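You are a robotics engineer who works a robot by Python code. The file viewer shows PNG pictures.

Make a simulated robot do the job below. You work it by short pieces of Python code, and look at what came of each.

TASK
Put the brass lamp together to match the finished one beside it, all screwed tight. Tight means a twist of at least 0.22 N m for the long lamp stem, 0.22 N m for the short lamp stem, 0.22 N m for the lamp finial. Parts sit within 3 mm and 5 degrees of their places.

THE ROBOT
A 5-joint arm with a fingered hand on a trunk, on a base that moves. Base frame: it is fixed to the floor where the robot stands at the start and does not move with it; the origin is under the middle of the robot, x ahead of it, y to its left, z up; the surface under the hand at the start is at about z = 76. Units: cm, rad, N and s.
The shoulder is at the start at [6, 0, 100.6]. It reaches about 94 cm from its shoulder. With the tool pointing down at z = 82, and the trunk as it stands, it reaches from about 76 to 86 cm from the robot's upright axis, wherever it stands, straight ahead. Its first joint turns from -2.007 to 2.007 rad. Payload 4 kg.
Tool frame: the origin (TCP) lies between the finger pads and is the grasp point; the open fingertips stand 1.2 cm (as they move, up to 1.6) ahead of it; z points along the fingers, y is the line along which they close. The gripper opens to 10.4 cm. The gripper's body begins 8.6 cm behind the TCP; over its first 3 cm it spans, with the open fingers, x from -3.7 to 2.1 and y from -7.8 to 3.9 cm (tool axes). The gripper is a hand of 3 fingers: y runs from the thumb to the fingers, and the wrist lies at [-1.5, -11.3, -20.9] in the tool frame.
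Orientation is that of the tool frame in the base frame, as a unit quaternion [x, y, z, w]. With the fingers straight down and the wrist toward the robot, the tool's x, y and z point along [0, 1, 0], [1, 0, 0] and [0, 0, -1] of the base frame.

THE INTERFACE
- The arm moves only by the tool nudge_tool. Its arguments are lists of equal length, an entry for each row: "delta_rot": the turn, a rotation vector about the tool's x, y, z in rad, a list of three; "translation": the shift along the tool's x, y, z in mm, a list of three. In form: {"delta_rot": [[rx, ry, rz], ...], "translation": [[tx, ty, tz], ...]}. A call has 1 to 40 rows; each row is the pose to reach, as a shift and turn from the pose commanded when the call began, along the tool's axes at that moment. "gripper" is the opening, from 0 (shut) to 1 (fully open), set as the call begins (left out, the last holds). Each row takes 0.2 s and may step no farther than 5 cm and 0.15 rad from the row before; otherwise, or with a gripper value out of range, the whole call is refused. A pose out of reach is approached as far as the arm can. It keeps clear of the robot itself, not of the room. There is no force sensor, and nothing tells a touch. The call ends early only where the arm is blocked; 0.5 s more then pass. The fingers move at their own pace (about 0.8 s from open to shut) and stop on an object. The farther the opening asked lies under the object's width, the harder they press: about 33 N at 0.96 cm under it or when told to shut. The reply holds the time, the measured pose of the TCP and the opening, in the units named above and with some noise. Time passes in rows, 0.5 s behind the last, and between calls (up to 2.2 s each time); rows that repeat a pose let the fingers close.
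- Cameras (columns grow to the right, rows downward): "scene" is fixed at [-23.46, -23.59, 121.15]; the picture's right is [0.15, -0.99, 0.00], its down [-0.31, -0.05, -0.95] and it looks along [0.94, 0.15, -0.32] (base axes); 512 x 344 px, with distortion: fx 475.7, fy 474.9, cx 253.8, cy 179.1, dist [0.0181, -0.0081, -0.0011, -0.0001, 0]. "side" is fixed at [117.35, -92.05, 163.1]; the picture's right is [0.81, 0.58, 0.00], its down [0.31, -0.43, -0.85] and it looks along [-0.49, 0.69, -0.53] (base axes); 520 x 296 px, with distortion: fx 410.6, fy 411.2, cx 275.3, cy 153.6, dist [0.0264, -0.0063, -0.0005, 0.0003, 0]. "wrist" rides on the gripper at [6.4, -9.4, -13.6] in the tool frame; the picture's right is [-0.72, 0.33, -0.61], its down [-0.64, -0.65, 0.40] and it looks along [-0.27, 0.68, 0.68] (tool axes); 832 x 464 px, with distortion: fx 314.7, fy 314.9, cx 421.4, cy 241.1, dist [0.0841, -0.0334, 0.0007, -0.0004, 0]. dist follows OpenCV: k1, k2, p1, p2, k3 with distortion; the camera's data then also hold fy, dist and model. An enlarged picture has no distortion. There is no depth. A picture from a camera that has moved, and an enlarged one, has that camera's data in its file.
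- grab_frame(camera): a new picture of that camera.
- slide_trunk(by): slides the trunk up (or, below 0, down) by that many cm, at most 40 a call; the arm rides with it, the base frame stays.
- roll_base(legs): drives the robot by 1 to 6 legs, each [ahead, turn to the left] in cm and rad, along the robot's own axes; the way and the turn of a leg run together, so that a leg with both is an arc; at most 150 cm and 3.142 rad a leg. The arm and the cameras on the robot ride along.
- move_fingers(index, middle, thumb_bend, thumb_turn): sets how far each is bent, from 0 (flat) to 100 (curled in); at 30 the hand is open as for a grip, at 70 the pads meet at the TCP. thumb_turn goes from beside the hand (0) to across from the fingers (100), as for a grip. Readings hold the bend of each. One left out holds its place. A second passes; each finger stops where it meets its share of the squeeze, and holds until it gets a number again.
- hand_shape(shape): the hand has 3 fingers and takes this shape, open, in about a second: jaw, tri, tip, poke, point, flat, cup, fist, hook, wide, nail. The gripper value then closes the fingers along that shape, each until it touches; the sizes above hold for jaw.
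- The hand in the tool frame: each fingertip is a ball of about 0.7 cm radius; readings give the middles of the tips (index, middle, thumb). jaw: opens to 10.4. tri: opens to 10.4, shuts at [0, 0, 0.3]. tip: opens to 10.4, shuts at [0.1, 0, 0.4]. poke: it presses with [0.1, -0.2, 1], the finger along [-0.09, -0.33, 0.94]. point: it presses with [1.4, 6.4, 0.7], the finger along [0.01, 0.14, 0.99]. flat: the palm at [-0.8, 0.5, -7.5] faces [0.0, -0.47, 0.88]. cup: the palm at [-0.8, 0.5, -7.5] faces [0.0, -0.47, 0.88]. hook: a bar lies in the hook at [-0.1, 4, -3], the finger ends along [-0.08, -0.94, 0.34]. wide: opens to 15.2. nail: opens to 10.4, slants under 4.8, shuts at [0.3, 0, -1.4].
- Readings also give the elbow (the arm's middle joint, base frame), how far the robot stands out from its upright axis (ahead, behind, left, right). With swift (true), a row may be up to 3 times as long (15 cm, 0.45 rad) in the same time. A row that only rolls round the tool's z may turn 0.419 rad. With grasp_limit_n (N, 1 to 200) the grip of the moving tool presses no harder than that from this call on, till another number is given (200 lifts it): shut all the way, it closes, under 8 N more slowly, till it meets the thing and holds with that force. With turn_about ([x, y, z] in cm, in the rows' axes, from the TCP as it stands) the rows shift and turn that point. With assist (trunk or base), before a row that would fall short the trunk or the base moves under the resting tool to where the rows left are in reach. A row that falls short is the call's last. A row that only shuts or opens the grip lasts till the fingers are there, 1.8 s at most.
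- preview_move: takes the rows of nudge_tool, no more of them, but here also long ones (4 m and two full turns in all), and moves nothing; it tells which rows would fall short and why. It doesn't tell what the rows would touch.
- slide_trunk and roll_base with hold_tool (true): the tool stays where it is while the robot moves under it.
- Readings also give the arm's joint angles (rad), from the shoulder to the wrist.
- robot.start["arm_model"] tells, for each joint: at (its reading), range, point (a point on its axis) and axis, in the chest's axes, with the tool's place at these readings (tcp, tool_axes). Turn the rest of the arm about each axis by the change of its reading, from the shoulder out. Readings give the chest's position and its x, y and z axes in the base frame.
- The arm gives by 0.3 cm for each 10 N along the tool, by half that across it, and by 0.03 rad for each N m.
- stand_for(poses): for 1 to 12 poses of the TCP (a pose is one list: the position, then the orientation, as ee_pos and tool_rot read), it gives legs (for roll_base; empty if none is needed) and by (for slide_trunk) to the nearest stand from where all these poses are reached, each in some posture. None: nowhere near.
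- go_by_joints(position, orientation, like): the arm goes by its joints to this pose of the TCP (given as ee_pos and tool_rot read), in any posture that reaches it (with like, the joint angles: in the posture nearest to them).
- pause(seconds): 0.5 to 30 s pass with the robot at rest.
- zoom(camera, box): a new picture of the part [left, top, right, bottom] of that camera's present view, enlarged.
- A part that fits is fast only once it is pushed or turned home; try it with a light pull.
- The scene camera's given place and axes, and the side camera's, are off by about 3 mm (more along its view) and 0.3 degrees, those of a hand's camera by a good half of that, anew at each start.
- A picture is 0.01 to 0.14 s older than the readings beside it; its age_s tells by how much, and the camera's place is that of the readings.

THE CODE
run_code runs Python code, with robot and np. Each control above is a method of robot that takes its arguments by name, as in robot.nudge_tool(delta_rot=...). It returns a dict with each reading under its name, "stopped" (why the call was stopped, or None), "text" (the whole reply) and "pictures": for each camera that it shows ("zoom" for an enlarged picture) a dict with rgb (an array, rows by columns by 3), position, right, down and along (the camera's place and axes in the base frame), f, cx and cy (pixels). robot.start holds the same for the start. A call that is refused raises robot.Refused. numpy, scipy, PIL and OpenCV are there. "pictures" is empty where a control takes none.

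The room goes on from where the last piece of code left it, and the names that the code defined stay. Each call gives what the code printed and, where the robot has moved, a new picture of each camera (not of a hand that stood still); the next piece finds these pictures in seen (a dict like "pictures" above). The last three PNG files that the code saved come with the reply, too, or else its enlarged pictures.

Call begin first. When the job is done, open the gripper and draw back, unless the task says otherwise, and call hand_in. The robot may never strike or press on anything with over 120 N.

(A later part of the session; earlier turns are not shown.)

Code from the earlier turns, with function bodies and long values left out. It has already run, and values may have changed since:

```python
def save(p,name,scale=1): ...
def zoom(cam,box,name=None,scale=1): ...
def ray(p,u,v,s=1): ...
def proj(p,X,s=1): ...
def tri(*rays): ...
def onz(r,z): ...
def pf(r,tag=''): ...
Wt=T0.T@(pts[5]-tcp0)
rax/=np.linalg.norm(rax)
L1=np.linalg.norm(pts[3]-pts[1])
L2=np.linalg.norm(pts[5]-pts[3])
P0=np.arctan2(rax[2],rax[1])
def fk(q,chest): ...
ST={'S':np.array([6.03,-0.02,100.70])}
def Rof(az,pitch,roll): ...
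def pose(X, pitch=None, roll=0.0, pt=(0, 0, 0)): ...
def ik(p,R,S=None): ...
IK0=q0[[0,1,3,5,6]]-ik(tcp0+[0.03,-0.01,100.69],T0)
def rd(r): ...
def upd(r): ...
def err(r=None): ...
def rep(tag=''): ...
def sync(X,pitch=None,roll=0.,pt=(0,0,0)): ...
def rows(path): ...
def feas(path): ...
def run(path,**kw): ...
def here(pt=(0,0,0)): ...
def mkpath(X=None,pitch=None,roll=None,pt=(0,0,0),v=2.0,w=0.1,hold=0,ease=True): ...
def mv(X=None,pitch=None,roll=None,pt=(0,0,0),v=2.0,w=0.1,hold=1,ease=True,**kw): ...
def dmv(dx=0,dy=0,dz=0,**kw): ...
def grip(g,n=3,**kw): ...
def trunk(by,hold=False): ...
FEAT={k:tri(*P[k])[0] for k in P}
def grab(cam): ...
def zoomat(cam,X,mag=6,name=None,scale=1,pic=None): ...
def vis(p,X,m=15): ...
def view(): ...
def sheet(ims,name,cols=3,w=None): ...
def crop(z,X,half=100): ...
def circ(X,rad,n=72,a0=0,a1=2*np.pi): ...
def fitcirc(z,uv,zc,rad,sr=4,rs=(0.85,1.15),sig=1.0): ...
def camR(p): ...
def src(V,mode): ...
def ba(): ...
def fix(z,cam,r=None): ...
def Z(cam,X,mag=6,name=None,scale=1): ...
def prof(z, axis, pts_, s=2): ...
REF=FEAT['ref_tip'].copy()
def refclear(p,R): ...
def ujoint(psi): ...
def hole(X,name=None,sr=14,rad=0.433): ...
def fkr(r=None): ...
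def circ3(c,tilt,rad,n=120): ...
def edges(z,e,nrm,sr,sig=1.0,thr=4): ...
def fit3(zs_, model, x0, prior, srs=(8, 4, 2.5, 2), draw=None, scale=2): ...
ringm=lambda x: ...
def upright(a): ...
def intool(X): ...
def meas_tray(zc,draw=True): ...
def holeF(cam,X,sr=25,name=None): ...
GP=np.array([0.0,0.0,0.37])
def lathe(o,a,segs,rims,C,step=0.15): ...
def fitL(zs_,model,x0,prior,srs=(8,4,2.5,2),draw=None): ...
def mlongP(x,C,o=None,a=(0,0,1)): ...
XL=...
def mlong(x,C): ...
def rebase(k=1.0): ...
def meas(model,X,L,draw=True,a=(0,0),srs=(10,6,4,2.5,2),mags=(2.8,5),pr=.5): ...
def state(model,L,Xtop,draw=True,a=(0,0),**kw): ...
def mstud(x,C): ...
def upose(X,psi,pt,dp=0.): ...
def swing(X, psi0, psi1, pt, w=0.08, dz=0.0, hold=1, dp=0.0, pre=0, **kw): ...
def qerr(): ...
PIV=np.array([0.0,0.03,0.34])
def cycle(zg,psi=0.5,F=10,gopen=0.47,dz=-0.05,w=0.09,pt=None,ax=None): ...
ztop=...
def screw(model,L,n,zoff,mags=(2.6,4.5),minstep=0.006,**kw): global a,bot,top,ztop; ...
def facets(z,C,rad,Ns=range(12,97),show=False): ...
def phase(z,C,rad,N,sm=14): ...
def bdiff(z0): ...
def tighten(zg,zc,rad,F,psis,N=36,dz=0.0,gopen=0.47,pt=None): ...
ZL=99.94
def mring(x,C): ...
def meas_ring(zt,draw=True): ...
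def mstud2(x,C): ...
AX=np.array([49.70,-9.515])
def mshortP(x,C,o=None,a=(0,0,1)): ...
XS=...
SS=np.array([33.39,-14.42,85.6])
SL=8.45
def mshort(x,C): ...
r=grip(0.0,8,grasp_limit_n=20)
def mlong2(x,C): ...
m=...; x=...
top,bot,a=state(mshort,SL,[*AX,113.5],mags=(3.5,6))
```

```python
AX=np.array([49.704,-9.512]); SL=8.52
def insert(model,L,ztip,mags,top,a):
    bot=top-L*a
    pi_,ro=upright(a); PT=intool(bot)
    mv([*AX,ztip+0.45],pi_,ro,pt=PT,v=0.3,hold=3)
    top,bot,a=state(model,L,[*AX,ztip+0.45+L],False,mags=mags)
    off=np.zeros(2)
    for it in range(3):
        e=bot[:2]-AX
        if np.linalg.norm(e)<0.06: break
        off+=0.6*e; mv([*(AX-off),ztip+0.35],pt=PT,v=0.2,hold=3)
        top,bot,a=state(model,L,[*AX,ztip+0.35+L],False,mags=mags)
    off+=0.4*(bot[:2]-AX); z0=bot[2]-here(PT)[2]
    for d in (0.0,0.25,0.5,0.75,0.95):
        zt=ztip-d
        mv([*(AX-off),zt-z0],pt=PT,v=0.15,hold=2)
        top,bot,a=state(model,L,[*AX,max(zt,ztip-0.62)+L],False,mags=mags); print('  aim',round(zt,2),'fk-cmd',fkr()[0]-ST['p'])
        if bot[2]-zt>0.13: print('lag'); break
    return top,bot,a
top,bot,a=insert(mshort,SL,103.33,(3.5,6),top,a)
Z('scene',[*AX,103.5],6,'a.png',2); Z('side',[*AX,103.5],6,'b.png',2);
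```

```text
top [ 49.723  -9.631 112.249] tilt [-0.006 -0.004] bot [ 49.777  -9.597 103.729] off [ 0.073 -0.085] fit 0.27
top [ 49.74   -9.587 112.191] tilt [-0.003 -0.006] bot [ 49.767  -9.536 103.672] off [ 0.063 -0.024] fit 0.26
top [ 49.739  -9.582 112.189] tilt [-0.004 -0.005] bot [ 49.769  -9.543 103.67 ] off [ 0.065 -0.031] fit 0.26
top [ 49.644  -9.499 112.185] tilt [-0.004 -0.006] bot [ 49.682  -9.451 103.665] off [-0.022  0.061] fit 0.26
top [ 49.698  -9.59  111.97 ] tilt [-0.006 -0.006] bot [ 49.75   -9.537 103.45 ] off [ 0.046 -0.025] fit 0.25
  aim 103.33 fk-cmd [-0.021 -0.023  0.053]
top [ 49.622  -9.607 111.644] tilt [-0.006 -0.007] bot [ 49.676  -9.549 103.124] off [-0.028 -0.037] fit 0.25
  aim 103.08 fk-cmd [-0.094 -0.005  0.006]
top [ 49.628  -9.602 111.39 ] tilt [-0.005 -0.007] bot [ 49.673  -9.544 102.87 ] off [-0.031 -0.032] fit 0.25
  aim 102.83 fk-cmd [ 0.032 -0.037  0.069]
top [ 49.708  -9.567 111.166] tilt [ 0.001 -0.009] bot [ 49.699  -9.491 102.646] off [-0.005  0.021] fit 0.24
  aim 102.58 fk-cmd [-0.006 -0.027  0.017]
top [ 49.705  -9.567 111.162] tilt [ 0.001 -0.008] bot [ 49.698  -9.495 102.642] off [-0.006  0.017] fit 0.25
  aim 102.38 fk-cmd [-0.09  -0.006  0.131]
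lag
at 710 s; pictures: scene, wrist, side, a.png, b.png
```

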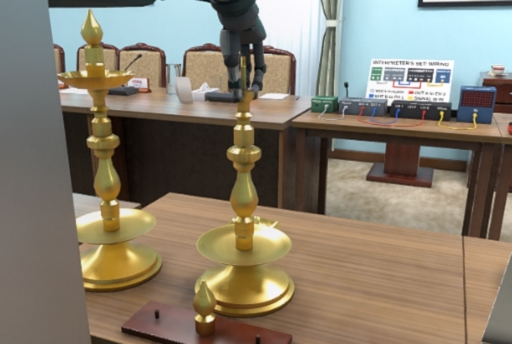

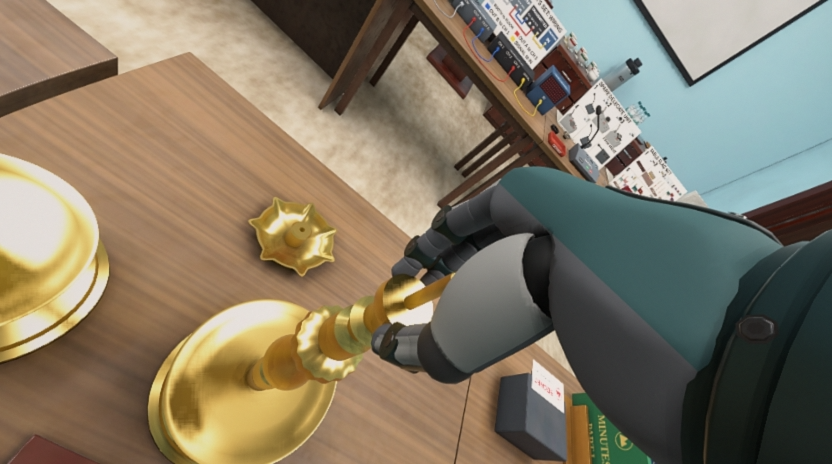

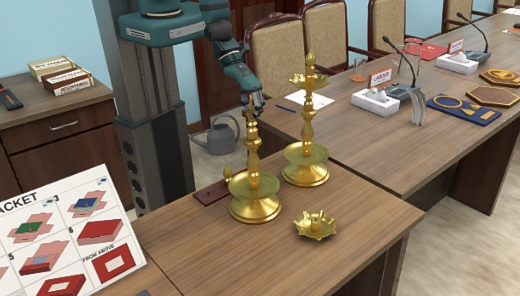

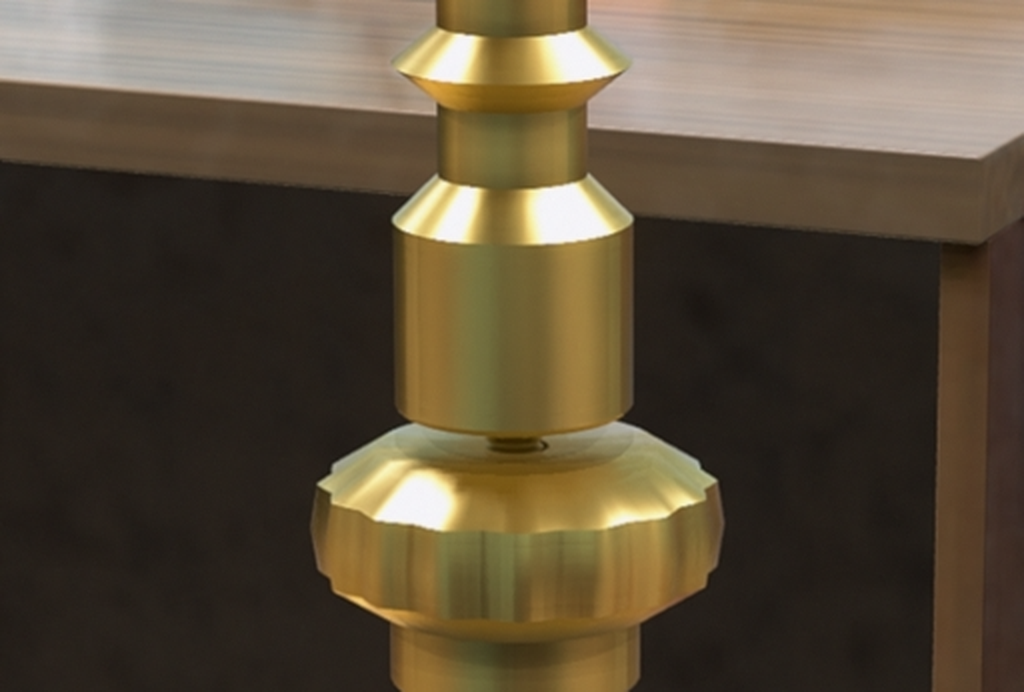

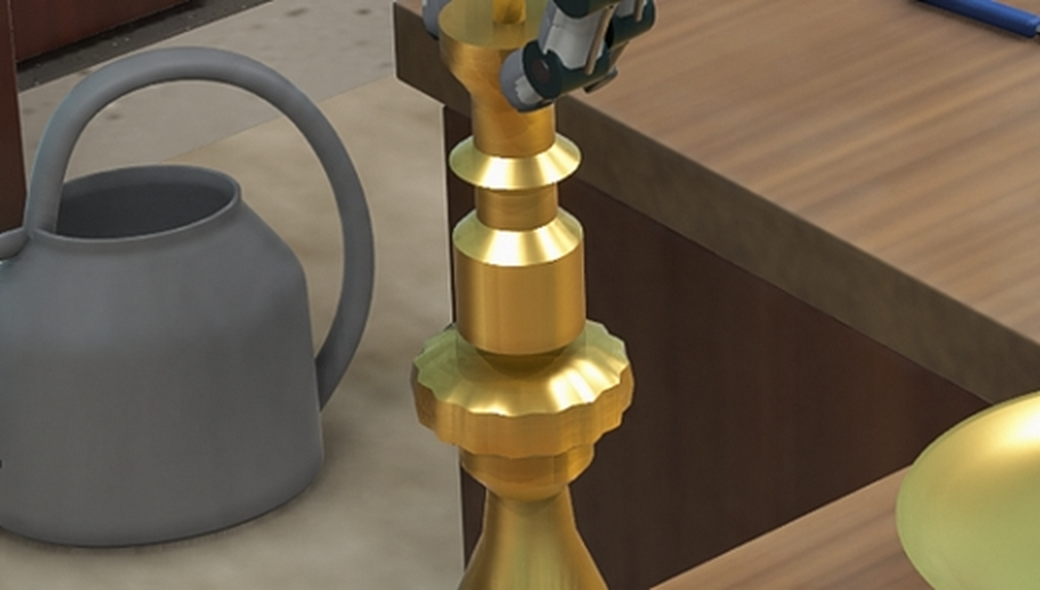

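```python
def first_twist(model,L,zoff,mags,psi_end=-0.48,gloose=0.37):
    global top,bot,a,ztop
    piv=ST['R'].T@(top-zoff*a-fkr()[0]); Xp=here(piv); DP=ST['pitch']-P0; psi0=-ST['roll']/1.25; print(piv,Xp,DP,psi0)
    swing([*AX,Xp[2]],psi0,psi_end,piv,w=0.04,dz=-0.02,dp=DP,hold=2); print(qerr()*1000)
    top,bot,a=state(model,L,[*AX,top[2]],False,mags=mags,srs=(6,4,2.5,2))
    r=grip(gloose,6); pf(r)
    top,bot,a=state(model,L,[*AX,top[2]],True,mags=mags,srs=(6,4,2.5,2)); ztop=top[2]
first_twist(mshort,SL,0.52,(3.5,6))
if np.linalg.norm(top[:2]-AX)<0.2:
    grip(0.47,2); screw(mshort,SL,5,0.52,mags=(3.5,6),F=9)
```

```text
[-0.059  0.186  0.249] [ 49.795  -9.557 110.511] -0.011067344470415463 -0.004939214171171257
[ 3.9   -2.9    1.627 -3.309 -5.386]
top [ 49.693  -9.553 111.152] tilt [-0.003 -0.006] bot [ 49.717  -9.5   102.632] off [0.013 0.012] fit 0.25
 [55.0, 55.0, 55.0, 100.0] [[0.76, 2.6, 0.38], [-0.95, 2.56, 0.38], [0.19, -2.73, 0.28]] d [ 1.868  1.844 -1.419] h [ 1.848  1.816 -2.349] 3.83
top [ 49.713  -9.551 111.145] tilt [-0.    -0.006] bot [ 49.714  -9.499 102.626] off [0.01  0.013] fit 0.23
z 111.128 d 0.017 xy [-0.002 -0.038] tilt [-0.001 -0.007] q [ 0.205  0.817  0.372 -0.887 -2.735] 2.64
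z 111.104 d 0.025 xy [ 0.018 -0.038] tilt [ 0.001 -0.006] q [-0.795 -0.794  0.57   1.526  0.265] 2.61
z 111.087 d 0.017 xy [ 0.022 -0.034] tilt [ 0.003 -0.006] q [ 0.205  3.331  0.854 -6.883  0.265] 2.47
z 111.075 d 0.012 xy [-0.025 -0.048] tilt [-0.004 -0.008] q [ 0.205  0.734  1.048  0.519 -4.735] 2.79
z 111.055 d 0.020 xy [-0.019 -0.046] tilt [-0.001 -0.008] q [ 0.205 -1.703  1.191  2.814 -1.735] 2.74
at 765 s; pictures: scene, wrist, side, b.png, c.png
```

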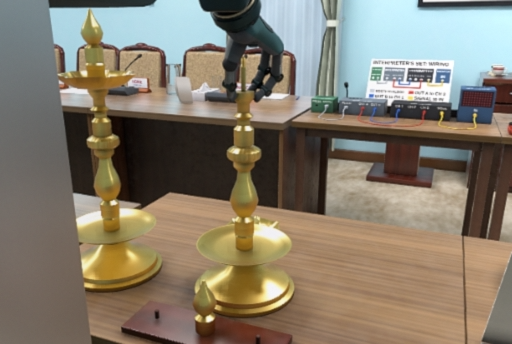

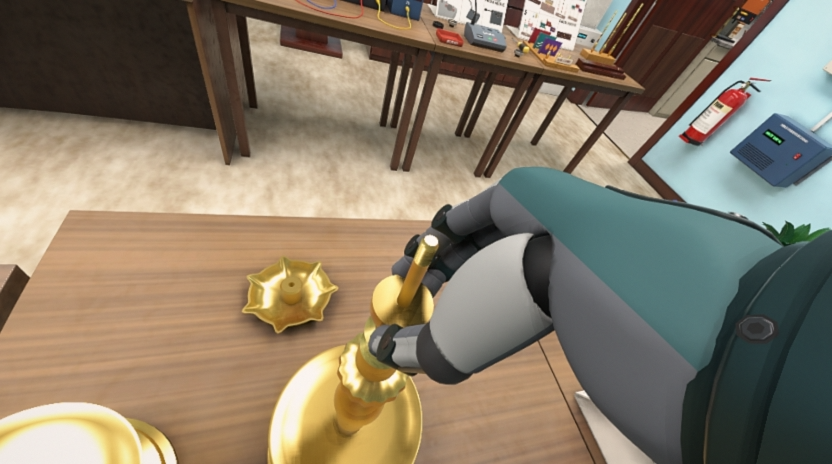

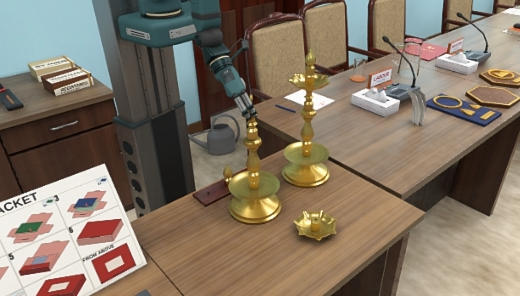

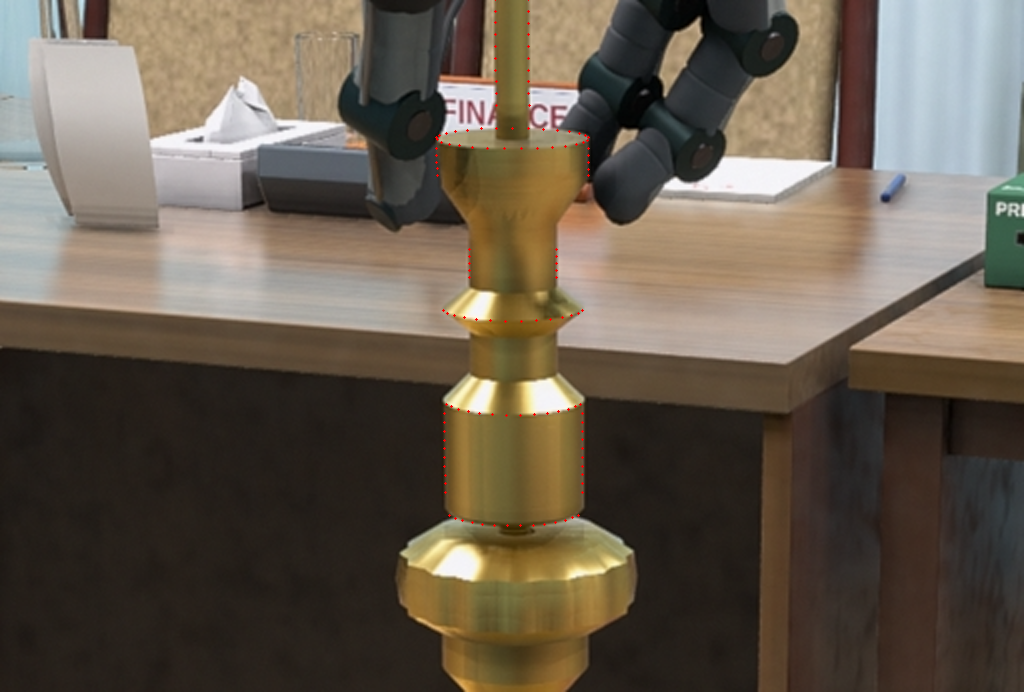

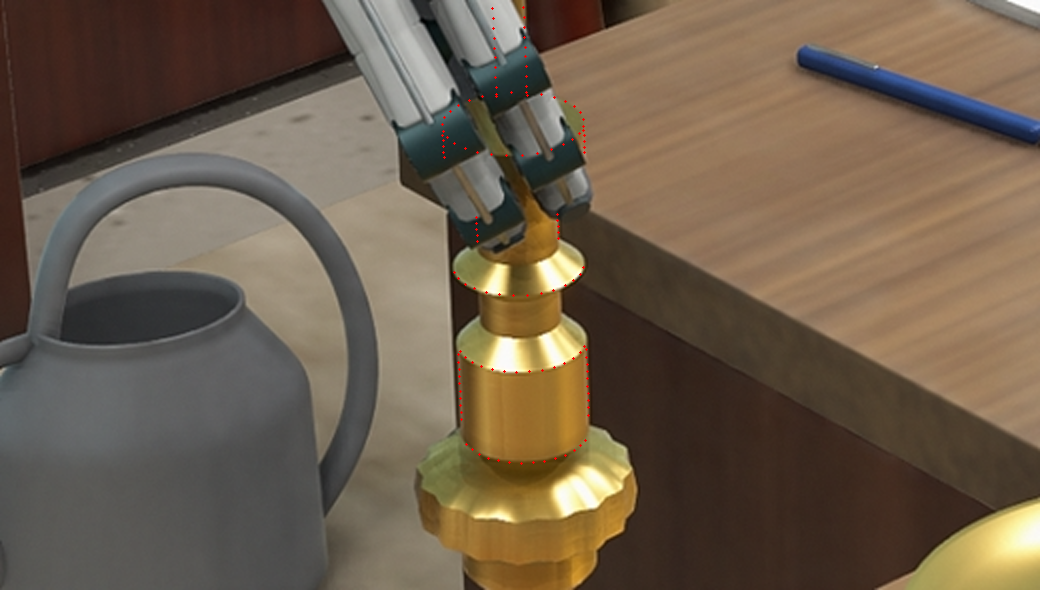

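```python
AX=np.array([49.70,-9.545])
screw(mshort,SL,26,0.52,mags=(3.5,6),F=8,minstep=0.006)
Z('scene',[*AX,103.5],6,'a.png',2);
```

```text
z 111.035 d 0.020 xy [ 0.006 -0.005] tilt [ 0.001 -0.006] q [-0.529  1.567  1.518 -3.782 -2.735] 2.73
z 111.017 d 0.018 xy [-0.012 -0.013] tilt [-0.002 -0.007] q [ 1.471  3.858  1.749 -7.306  0.265] 2.64
z 110.994 d 0.023 xy [ 0.021 -0.001] tilt [ 0.003 -0.006] q [ 1.471  0.203  1.964  0.135 -2.735] 2.76
z 110.974 d 0.020 xy [-0.006 -0.003] tilt [-0.003 -0.006] q [-0.529  1.387  2.231 -1.317 -2.735] 2.89
z 110.957 d 0.016 xy [-0.005 -0.006] tilt [-0.003 -0.006] q [-0.529  0.68   2.463 -1.842 -1.735] 2.73
z 110.939 d 0.019 xy [-0.009 -0.004] tilt [-0.002 -0.007] q [-0.529  0.099  2.654 -1.452 -2.735] 2.72
z 110.920 d 0.019 xy [-0.004 -0.003] tilt [-0.001 -0.006] q [-0.529  2.427  2.876 -1.001  0.265] 2.86
z 110.904 d 0.016 xy [-0.013 -0.006] tilt [-0.004 -0.007] q [-0.529 -0.242  3.097 -2.553 -1.735] 2.79
z 110.882 d 0.022 xy [-0.009 -0.011] tilt [-0.003 -0.007] q [ 1.471 -0.798 -0.719  4.82  -2.735] 2.88
z 110.866 d 0.017 xy [-0.017 -0.007] tilt [-0.004 -0.007] q [-0.529  2.424  1.538 -3.66   0.265] 2.68
z 110.845 d 0.020 xy [-0.008 -0.009] tilt [-0.001 -0.006] q [-0.529  1.831 -0.266 -3.264 -4.735] 2.65
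z 110.823 d 0.022 xy [ 0.008 -0.002] tilt [ 0.001 -0.006] q [-0.529  1.107  3.975 -4.78   0.265] 2.76
z 110.811 d 0.012 xy [-0.004 -0.005] tilt [-0.001 -0.007] q [-0.529  5.314  2.239 -9.251  0.265] 2.65
z 110.787 d 0.024 xy [ 0.009 -0.002] tilt [ 0.001 -0.007] q [ 1.471  4.875  0.385 -8.958 -4.735] 2.83
z 110.763 d 0.024 xy [-0.001 -0.008] tilt [-0.001 -0.007] q [ 1.471  2.032  2.666 -3.396 -1.735] 2.79
z 110.751 d 0.012 xy [-0.015 -0.01 ] tilt [-0.003 -0.008] q [-0.529  3.189  0.948 -2.835 -1.735] 2.9
z 110.724 d 0.027 xy [ 0.009 -0.   ] tilt [ 0.001 -0.006] q [-0.529  0.76   3.091 -3.55  -1.735] 2.73
z 110.712 d 0.011 xy [-0.017 -0.005] tilt [-0.001 -0.007] q [ 1.471  3.782  1.419 -6.899 -1.735] 2.81
z 110.696 d 0.016 xy [-0.014 -0.004] tilt [-0.002 -0.006] q [-0.529  3.374  1.556 -4.629 -2.735] 2.8
z 110.681 d 0.015 xy [-0.023 -0.006] tilt [-0.001 -0.006] q [-0.529  4.787  1.753 -6.239 -4.735] 2.57
z 110.650 d 0.031 xy [-0.015 -0.005] tilt [-0.002 -0.007] q [-0.529  4.247  1.935 -5.88   2.265] 2.88
z 110.634 d 0.016 xy [-0.005  0.003] tilt [-0.    -0.005] q [-1.529  4.161  0.301 -3.161 -1.735] 2.58
z 110.639 d -0.005 xy [-0.023 -0.006] tilt [-0.002 -0.007] q [-1.529  1.511  2.86  -2.068  0.265] 2.51
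z 110.640 d -0.001 xy [-0.032 -0.01 ] tilt [-0.004 -0.008] q [-0.529  3.396  2.56  -6.654 -2.735] 2.65
stalled
at 1004 s; pictures: scene, wrist, side, a.png
```

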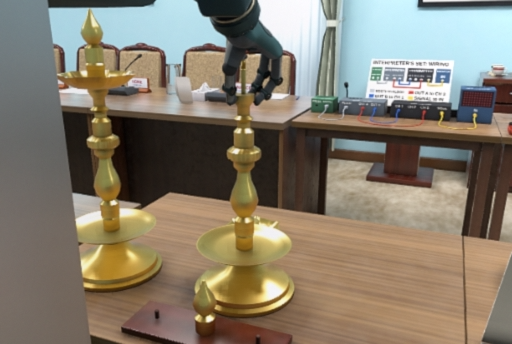

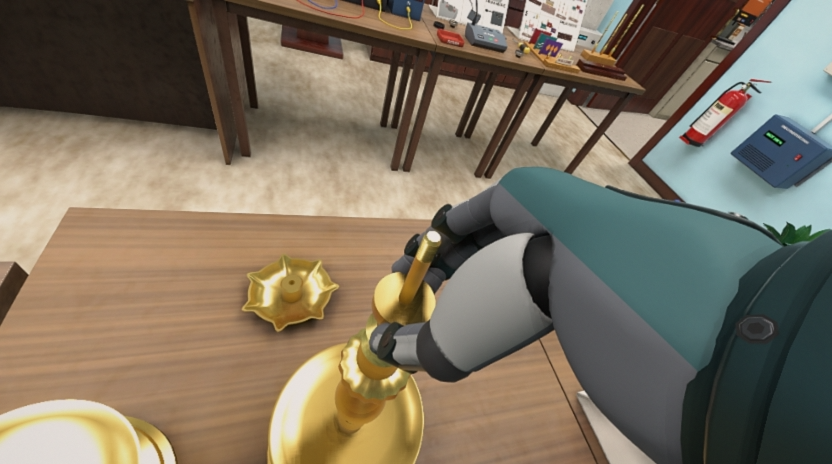

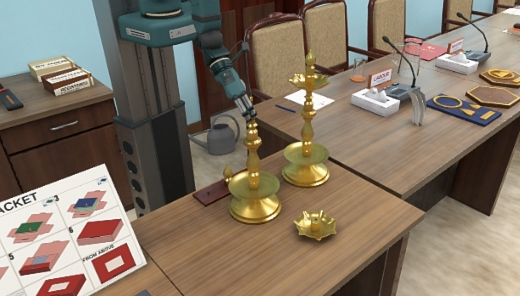

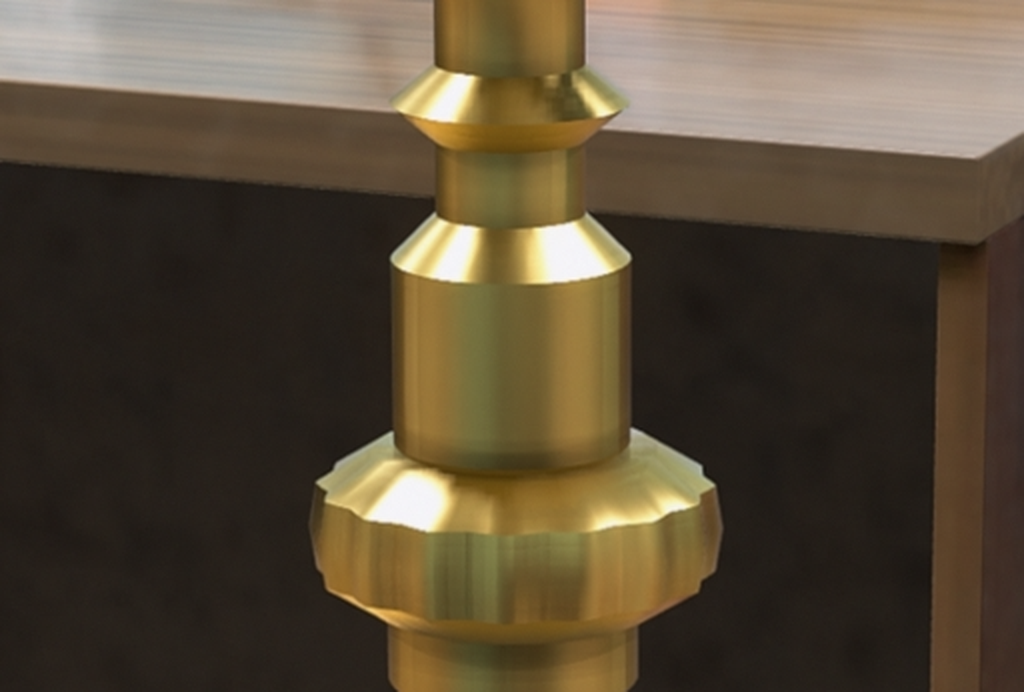

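```python
def tighten2(model,L,zoff,rad,F,psis,down=0.3,N=36,gopen=0.47,mags=(3.5,6),zc=None,target=13,pt=None,lat_ff=0.0):
    global ztop,AX
    pt=PIV if pt is None else pt
    zg=ztop-zoff; zc=ztop if zc is None else zc
    swing([*AX,zg],ST['psi'],psis[0],pt,w=0.13,hold=3,pre=2,gripper=gopen)
    x0,m=meas(model,[*AX,ztop],L*0.55,False,srs=(5,3,2),mags=mags); q0_=qerr()*1000; d0=fkr()[0]-ST['p']
    ph=lambda: tuple(float(v) for v in phase(Z('wrist',[*AX,zc],6),[*AX,zc],rad,N))
    z0=Z('scene',[*AX,78.5],4); print('open',x0[:3],ph(),q0_,d0)
    grip(0.0,6,grasp_limit_n=F)
    et=np.array([0.21,0.978,0]); lat=0.; out=[]
    X=lambda: np.array([*AX,zg-down])+lat*et
    po,pi_,ro=upose(X(),psis[0],pt); mv(X(),pi_,ro,pt=pt,v=0.15,hold=1)
    def look(tag):
        nonlocal z0
        x,m=meas(model,[*AX,ztop],L*0.55,False,srs=(7,4,2.5,2),mags=mags); z0,bd=bdiff(z0); q=qerr()*1000
        print(tag,'stem',ph(),'top',x[:3]-x0[:3],'base',bd,'q',np.round(q,1),'dp',fkr()[0]-ST['p']-d0,'lat %.2f'%lat,ST['r']['opening']); return x,q,bd
    look('shut')
    for p_ in psis[1:]:
        swing(X(),ST['psi'],p_,pt,w=0.04,hold=0)
        x,q,bd=look('psi %.2f'%p_); out.append(q)
        if np.linalg.norm((x-x0)[:2])>0.25 or bd>25: print('lamp moves'); break
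        if q[4]<-target: print('target reached'); break
        lat=float(np.clip(lat-0.8*(q[0]-0.5)*1e-3*44+lat_ff,-0.3,0.6))
    # unload: ease back along the last step before opening
    grip(gopen,4); look('open')
    return out
o=tighten2(mshort,SL,0.42,1.69,20,np.arange(0.3,-0.5,-0.07))
```

```text
open [ 49.702  -9.556 110.652] (-1.69, 12.0) [ 0.756 -1.086  6.525 -8.296 -2.835] [-0.162 -0.002  0.019]
shut stem (-1.95, 11.8) top [-0.001 -0.001 -0.017] base 2.76 q [ 0.8 -4.3  4.4 -7.9 -0.8] dp [ 0.205 -0.037  0.187] lat 0.00 2.48
psi 0.23 stem (-2.49, 11.0) top [-0.006 -0.004 -0.014] base 0.97 q [-1.3 -4.3  4.4 -4.2 -5.4] dp [0.142 0.051 0.136] lat 0.00 2.49
psi 0.16 stem (-3.58, 11.9) top [-0.016  0.015 -0.018] base 1.38 q [-2.7 -4.9  7.4 -9.3 -3. ] dp [0.12  0.134 0.159] lat 0.06 2.46
psi 0.09 stem (0.13, 4.0) top [-0.007  0.01  -0.019] base 1.99 q [-2.9 -3.7  2.7 -1.6 -9.1] dp [0.168 0.107 0.11 ] lat 0.18 2.45
psi 0.02 stem (3.92, 5.8) top [-0.006  0.012 -0.017] base 3.85 q [ -0.7   0.2   2.9 -11.5 -14.8] dp [ 0.212 -0.024  0.041] lat 0.29 2.4
target reached
open stem (-0.95, 12.5) top [-0.011  0.003  0.002] base 3.22 q [ 1.3  0.9  4.1 -8.5  1.2] dp [ 0.076 -0.024 -0.039] lat 0.29 4.94
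at 1019 s; pictures: scene, wrist, side, 1196_zoom.png, 1198_zoom.png, 1200_zoom.png
```

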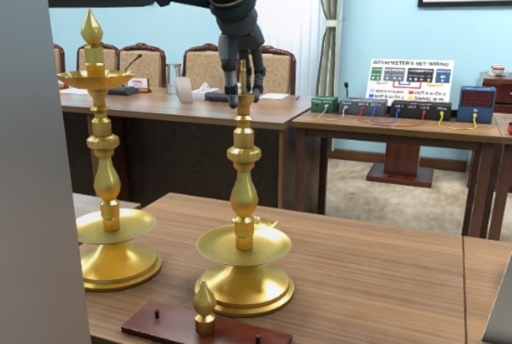

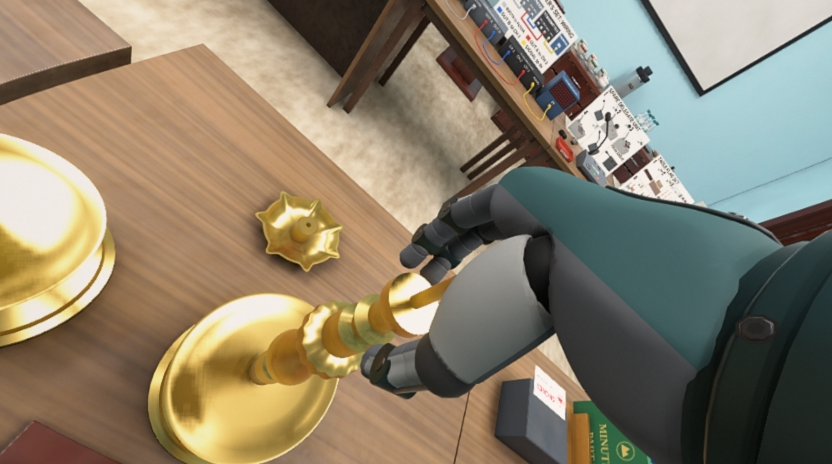

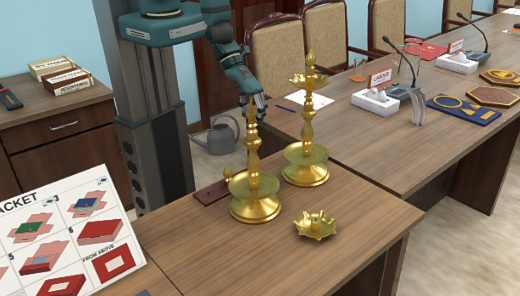

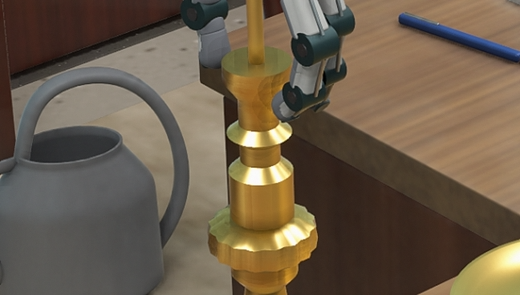

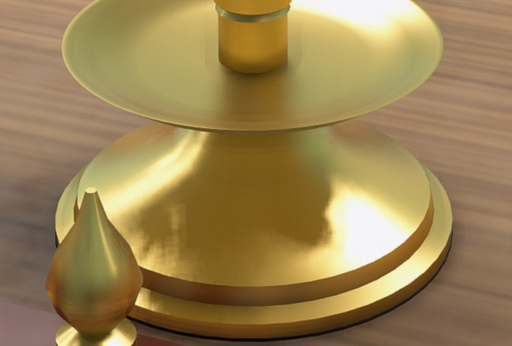

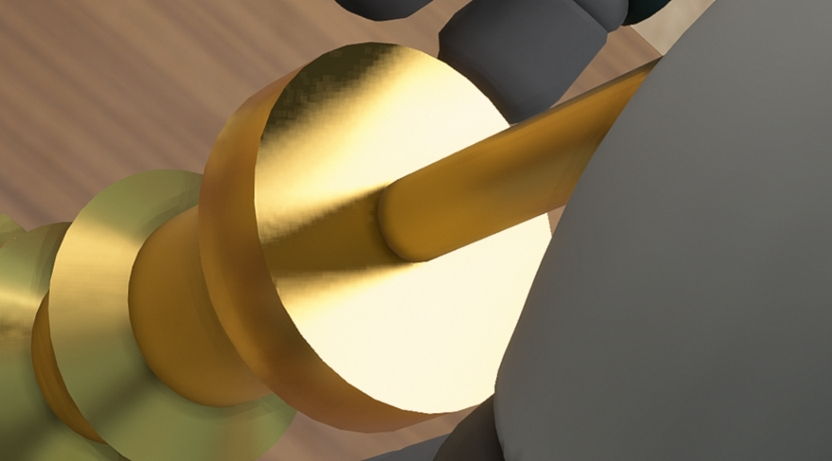

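```python
o=tighten2(mshort,SL,0.42,1.69,20,np.arange(0.12,-0.5,-0.07),target=18,down=0.3)
```

```text
open [ 49.698  -9.555 110.653] (-0.84, 11.6) [ 1.468 -0.495 -0.323  2.715 -1.409] [-0.04  -0.055  0.009]
shut stem (-0.73, 9.6) top [-0.008  0.003 -0.02 ] base 1.45 q [ 0.5 -3.9  2.6  0.3  0.6] dp [0.01  0.051 0.122] lat 0.00 2.64
psi 0.05 stem (-1.02, 12.0) top [-0.006  0.004 -0.022] base 0.95 q [-0.1 -3.6  5.8 -9.8 -2.2] dp [0.033 0.061 0.152] lat 0.00 2.62
psi -0.02 stem (-1.39, 12.9) top [-0.012  0.009 -0.021] base 1.16 q [  0.   -3.3   7.5 -10.7  -5.9] dp [-0.062  0.066  0.107] lat 0.02 2.62
psi -0.09 stem (-2.57, 14.9) top [-0.004  0.013 -0.02 ] base 3.01 q [-1.7 -1.7  1.3  1.8 -4.6] dp [-0.012  0.138  0.023] lat 0.04 2.54
psi -0.16 stem (-3.34, 17.6) top [ 0.002  0.023 -0.02 ] base 2.09 q [ 0.3 -0.2  5.6 -9.2 -8.7] dp [-0.093  0.058 -0.007] lat 0.11 2.53
psi -0.23 stem (-0.0, 9.8) top [-0.012  0.02  -0.022] base 2.42 q [ -1.    1.6   4.4 -10.1 -11.3] dp [-0.064  0.102 -0.054] lat 0.12 2.53
psi -0.30 stem (4.24, 10.5) top [-0.01   0.023 -0.022] base 1.74 q [ -0.9  -4.4   0.6   4.9 -13.9] dp [0.012 0.071 0.1  ] lat 0.17 2.4
psi -0.37 stem (1.59, 20.9) top [-0.01   0.02  -0.023] base 0.98 q [ -3.4  -4.6   1.9   3.  -12.8] dp [0.017 0.195 0.105] lat 0.22 2.46
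psi -0.44 stem (-3.58, 6.6) top [-0.021  0.028 -0.019] base 2.04 q [-1.5  3.7 -0.3 -1.  -3.4] dp [-0.027  0.144 -0.147] lat 0.36 2.48
open stem (4.09, 13.8) top [-0.023  0.01   0.   ] base 1.62 q [ 1.5  5.   1.6 -8.2  1.6] dp [-0.046  0.022 -0.133] lat 0.43 4.94
at 1036 s; pictures: scene, wrist, side, 1297_zoom.png, 1299_zoom.png, 1301_zoom.png
```

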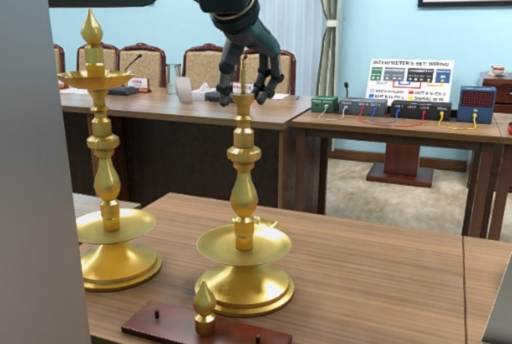

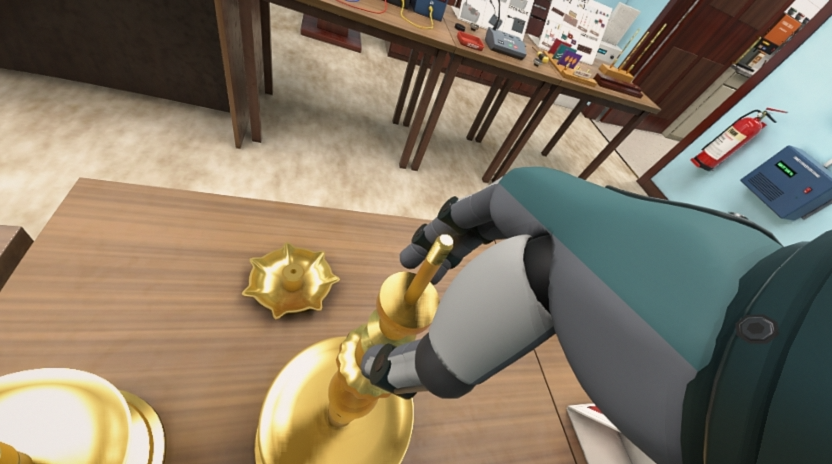

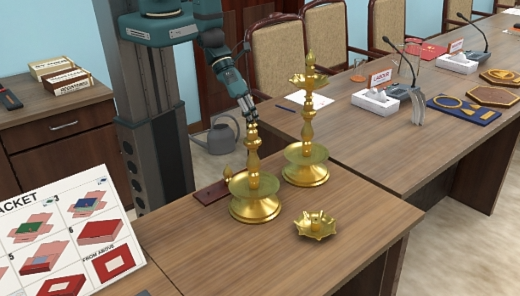

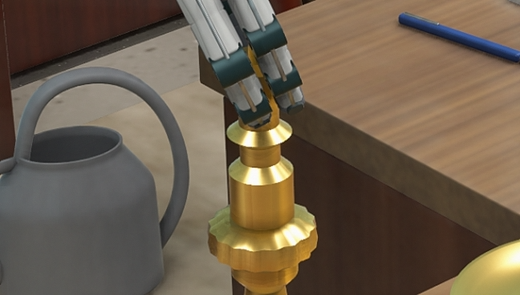

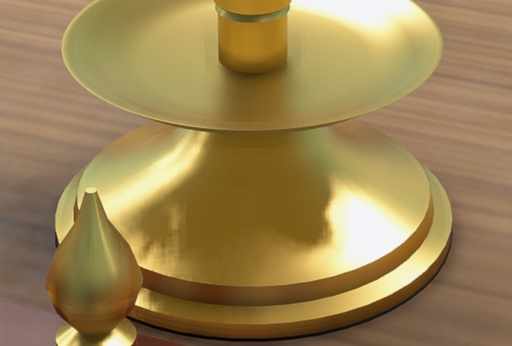

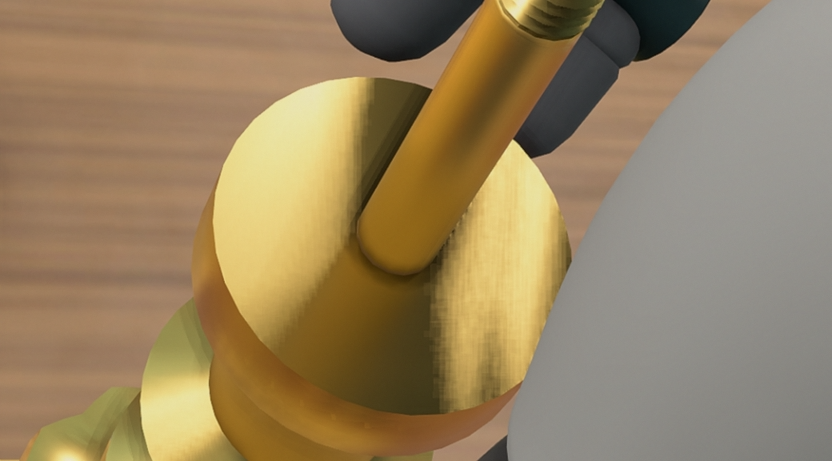

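```python
grip(0.6,2); dmv(dz=8.5,v=1); mv(here()+[0,0,1],P0,0); rep(); print(rebase(0.7))
PROF=[(76.5,8.9),(78,8),(80,5),(83,2.2),(85.1,8.2),(86,1.6),(88,1.7),(91,1.9),(93,2.4),(96,1.5),(99.4,1.7),(100.5,2.8),(101.5,2.8),(103,1.6),(104.6,1.6),(106.8,1.6),(109,1.3),(110.5,1.7),(112,.4),(114,.4),(115.8,.4)]
PREF=PROF[:-3]+[(111,3.5),(112,5.3),(113.3,7.1),(115,1.6),(117,1.5),(119.5,1.8),(123.3,.3)]
def lamp_pts(c,prof): return np.vstack([circ([c[0],c[1],z],r,24) for z,r in prof])
def segd(Pp,A,Bq):
    d=Bq-A; t=np.clip((Pp-A)@d/(d@d),0,1); return np.linalg.norm(Pp-A-t[:,None]*d,axis=1).min()
def clear(p,R,S=None,prof=None):
    S=ST['S'] if S is None else S; q=ik(p,R,S)
    if q is None: return 'unreach'
    az=-q[0]; er=np.array([np.cos(az),np.sin(az),0]); E=S+L1*(np.sin(q[1])*er+np.cos(q[1])*np.array([0,0,1])); W=p+R@Wt
    f=(W-E)/L2; up=np.cross(f,[-er[1],er[0],0]); K=E+f*12+up*1.6
    out=[]
    for Pp in (lamp_pts(AX,prof or PROF),lamp_pts(REF,PREF)):
        ds=dict(fore=min(segd(Pp,K,W+up*0.6)-3.9,segd(Pp,E,K)-4.6),upper=segd(Pp,S,E)-5,wrist=segd(Pp,W,W+R@rax*9)-4.6,cam=segd(Pp,p+R@np.array([6.8,-10.7,-14.9]),p+R@np.array([0,-5,-13.]))-2.0)
        k=min(ds,key=ds.get); out.append('%s %.1f'%(k,ds[k]))
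    return out,np.round(q+IK0,2).tolist()
BW=FEAT['bowl_hole'].copy()
FT2=np.array([-0.1,8.35,-0.7])
for dz in (0,10,20):
    S=np.array([6,-.02,100.7+dz]); print('trunk',dz)
    print('  grip now',clear(*pose([*BW[:2],78.9],pt=GP),S)); 
    for Y in ([73,1.5],[73,3],[75,3]): print('  grip at',Y,clear(*pose([*Y,78.9],pt=GP),S),clear(*pose([*Y,100],pt=GP),S)[0])
    for pi_ in (1.35,1.5):
        print('  push',pi_,clear(*pose([71.3,-9.8,78],pi_,np.pi/2,FT2),S),clear(*pose([71.3,-9.8,82],pi_,np.pi/2,FT2),S)[0],clear(*pose([73,0.5,78],pi_,np.pi/2,FT2),S)[0])
```

```text
t 1042.1 pos [49.63, -9.35, 119.66] dp [-0.043 -0.085 -0.077] dr [ 0.002  0.001 -0.001] open 5.98 q [0.244, 0.349, 2.367, -0.218, 0.0] stop None
[-0.174 -0.02  -0.176]
trunk 0
  grip now (['fore -1.8', 'cam 11.1'], [0.13, 0.78, 1.56, 0.16, -0.0])
  grip at [73, 1.5] (['fore 3.9', 'fore 6.2'], [-0.0, 0.81, 1.51, 0.18, -0.0]) ['fore 8.7', 'cam 3.5']
  grip at [73, 3] (['fore 4.9', 'fore 5.2'], [-0.02, 0.81, 1.51, 0.18, -0.0]) ['fore 9.4', 'cam 2.8']
  grip at [75, 3] (['fore 4.9', 'fore 5.1'], [-0.02, 0.86, 1.41, 0.23, -0.0]) ['fore 9.4', 'cam 4.1']
  push 1.35 (['fore 0.7', 'fore 9.9'], [0.09, 0.8, 1.36, 0.76, 1.57]) ['fore 1.1', 'fore 10.0'] ['fore 7.2', 'fore 2.6']
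  push 1.5 (['fore 1.0', 'fore 9.8'], [0.09, 0.92, 1.12, 1.03, 1.57]) ['fore 1.1', 'fore 10.1'] ['fore 6.9', 'fore 2.6']
trunk 10
  grip now (['fore -1.5', 'cam 11.1'], [0.13, 0.99, 1.51, -0.0, -0.0])
  grip at [73, 1.5] (['fore 4.3', 'fore 5.6'], [-0.0, 1.01, 1.46, 0.02, -0.0]) ['fore 10.2', 'cam 3.5']
  grip at [73, 3] (['fore 5.3', 'fore 4.6'], [-0.02, 1.01, 1.46, 0.03, -0.0]) ['fore 11.0', 'cam 2.8']
  grip at [75, 3] (['fore 5.4', 'fore 4.5'], [-0.02, 1.05, 1.36, 0.08, -0.0]) ['fore 11.3', 'cam 4.1']
  push 1.35 (['fore 1.2', 'fore 10.0'], [0.09, 0.97, 1.36, 0.59, 1.57]) ['fore 2.1', 'fore 10.6'] ['fore 8.1', 'fore 2.7']
  push 1.5 (['fore 1.4', 'fore 10.2'], [0.09, 1.07, 1.12, 0.87, 1.57]) ['fore 2.5', 'fore 10.9'] ['fore 7.4', 'fore 2.8']
trunk 20
  grip now (['fore -0.7', 'cam 11.1'], [0.13, 1.22, 1.38, -0.11, -0.0])
  grip at [73, 1.5] (['fore 4.8', 'fore 5.4'], [-0.0, 1.25, 1.33, -0.07, -0.0]) ['wrist 11.3', 'cam 3.5']
  grip at [73, 3] (['fore 5.8', 'fore 4.4'], [-0.02, 1.25, 1.32, -0.07, -0.0]) ['wrist 12.1', 'cam 2.8']
  grip at [75, 3] (['fore 5.9', 'fore 4.4'], [-0.02, 1.29, 1.22, -0.01, -0.0]) ['fore 12.7', 'cam 4.1']
  push 1.35 (['fore 2.1', 'fore 10.4'], [0.09, 1.19, 1.26, 0.47, 1.57]) ['fore 3.5', 'fore 11.1'] ['fore 8.7', 'fore 2.9']
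  push 1.5 (['fore 2.4', 'fore 10.7'], [0.09, 1.29, 1.01, 0.77, 1.57]) ['fore 4.2', 'fore 11.7'] ['fore 8.1', 'fore 3.2']
at 1042 s; pictures: scene, wrist, side
```

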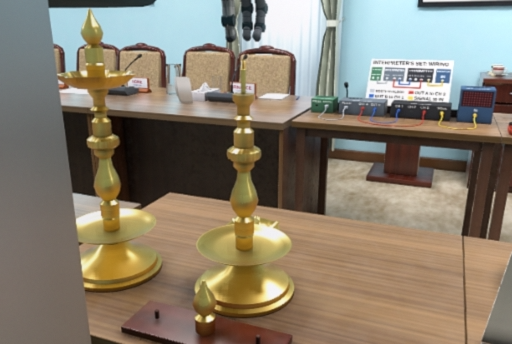

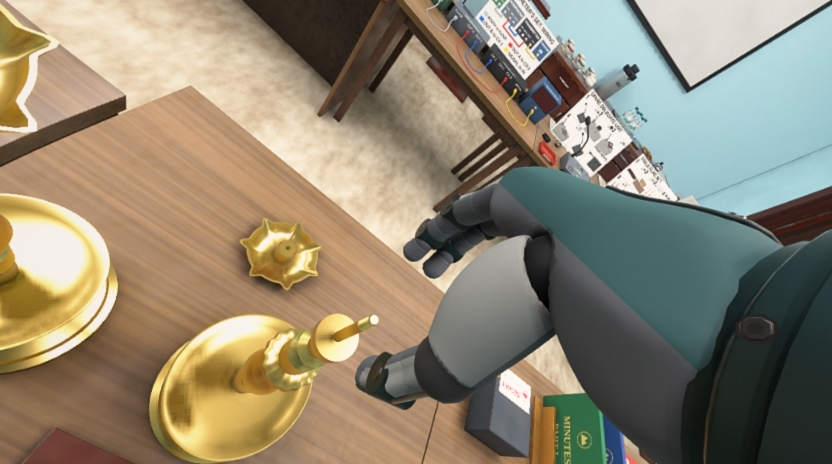

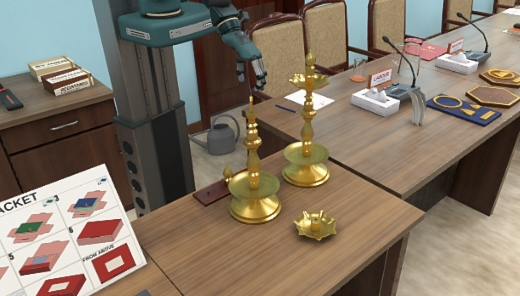

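```python
def minclear(path):
    best=[99,'']
    for p,R in path:
        c=clear(p,R)
        if c=='unreach': return -99,'unreach'
        for j,s in enumerate(c[0]):
            v=float(s.split()[1])
            if v<best[0]: best=[v,('ours ','ref ')[j]+s]
    return best
def smv(X=None,pitch=None,roll=None,pt=(0,0,0),v=1.5,w=0.1,need=1.5,**kw):
    path,_,_=mkpath(X,pitch,roll,pt,v,w); c=minclear(path); print('clear',c[1])
    if c[0]<need: raise Exception('too close')
    return mv(X,pitch,roll,pt,v,w,**kw)
smv([66,-6,120]); r=trunk(-20,hold=True); print(r['chest position'])
smv([70,-4,108],1.2,0.9); 
for i in range(2): r=upd(robot.move_fingers(index=10,middle=14,thumb_bend=30))
pf(r); FT2=np.mean(r['fingertips'][:2],0); print(FT2)
smv([71.5,-4,88],1.45,np.pi/2,pt=FT2); rep(); print(rebase(0.7))
smv([71.5,-10.6,83],pt=FT2,v=1); rep(); pf(ST['r'])
Z('side',BW+[0,0,1],5,'a.png',2); zoom('side',[180,20,380,240],'b.png',2); zoom('scene',[130,0,370,200],'c.png',2);
```

```text
clear ours wrist 13.1
[-0.09, -0.01, 120.81]
clear ours wrist 11.9
 [9.0, 14.0, 33.0, 100.0] [[0.83, 8.6, -1.22], [-1.1, 8.69, -0.3], [-0.34, -5.95, 0.12]] d [ 4.201  4.99  -3.485] h [ 7.603  7.121 -4.824] 13.07
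[-0.135  8.645 -0.76 ]
clear ref fore 9.5
 t 1059.5 pos [71.25, 3.35, 92.63] dp [ 0.153 -0.013  0.052] dr [0.    0.001 0.   ] open 13.06 q [0.002, 1.025, 1.225, 0.771, 1.573] stop None
[0.127 0.026 0.129]
clear ours fore 4.5
 t 1062.4 pos [71.76, -3.17, 87.46] dp [-0.075  0.064 -0.118] dr [ 0.002  0.001 -0.001] open 13.06 q [0.101, 1.141, 1.155, 0.724, 1.573] stop None
 [9.0, 14.0, 33.0, 100.0] [[0.83, 8.6, -1.22], [-1.1, 8.69, -0.3], [-0.34, -5.95, 0.12]] d [ 4.201  4.99  -3.485] h [ 7.603  7.121 -4.824] 13.06
at 1062 s; pictures: scene, wrist, side, a.png, b.png, c.png
```

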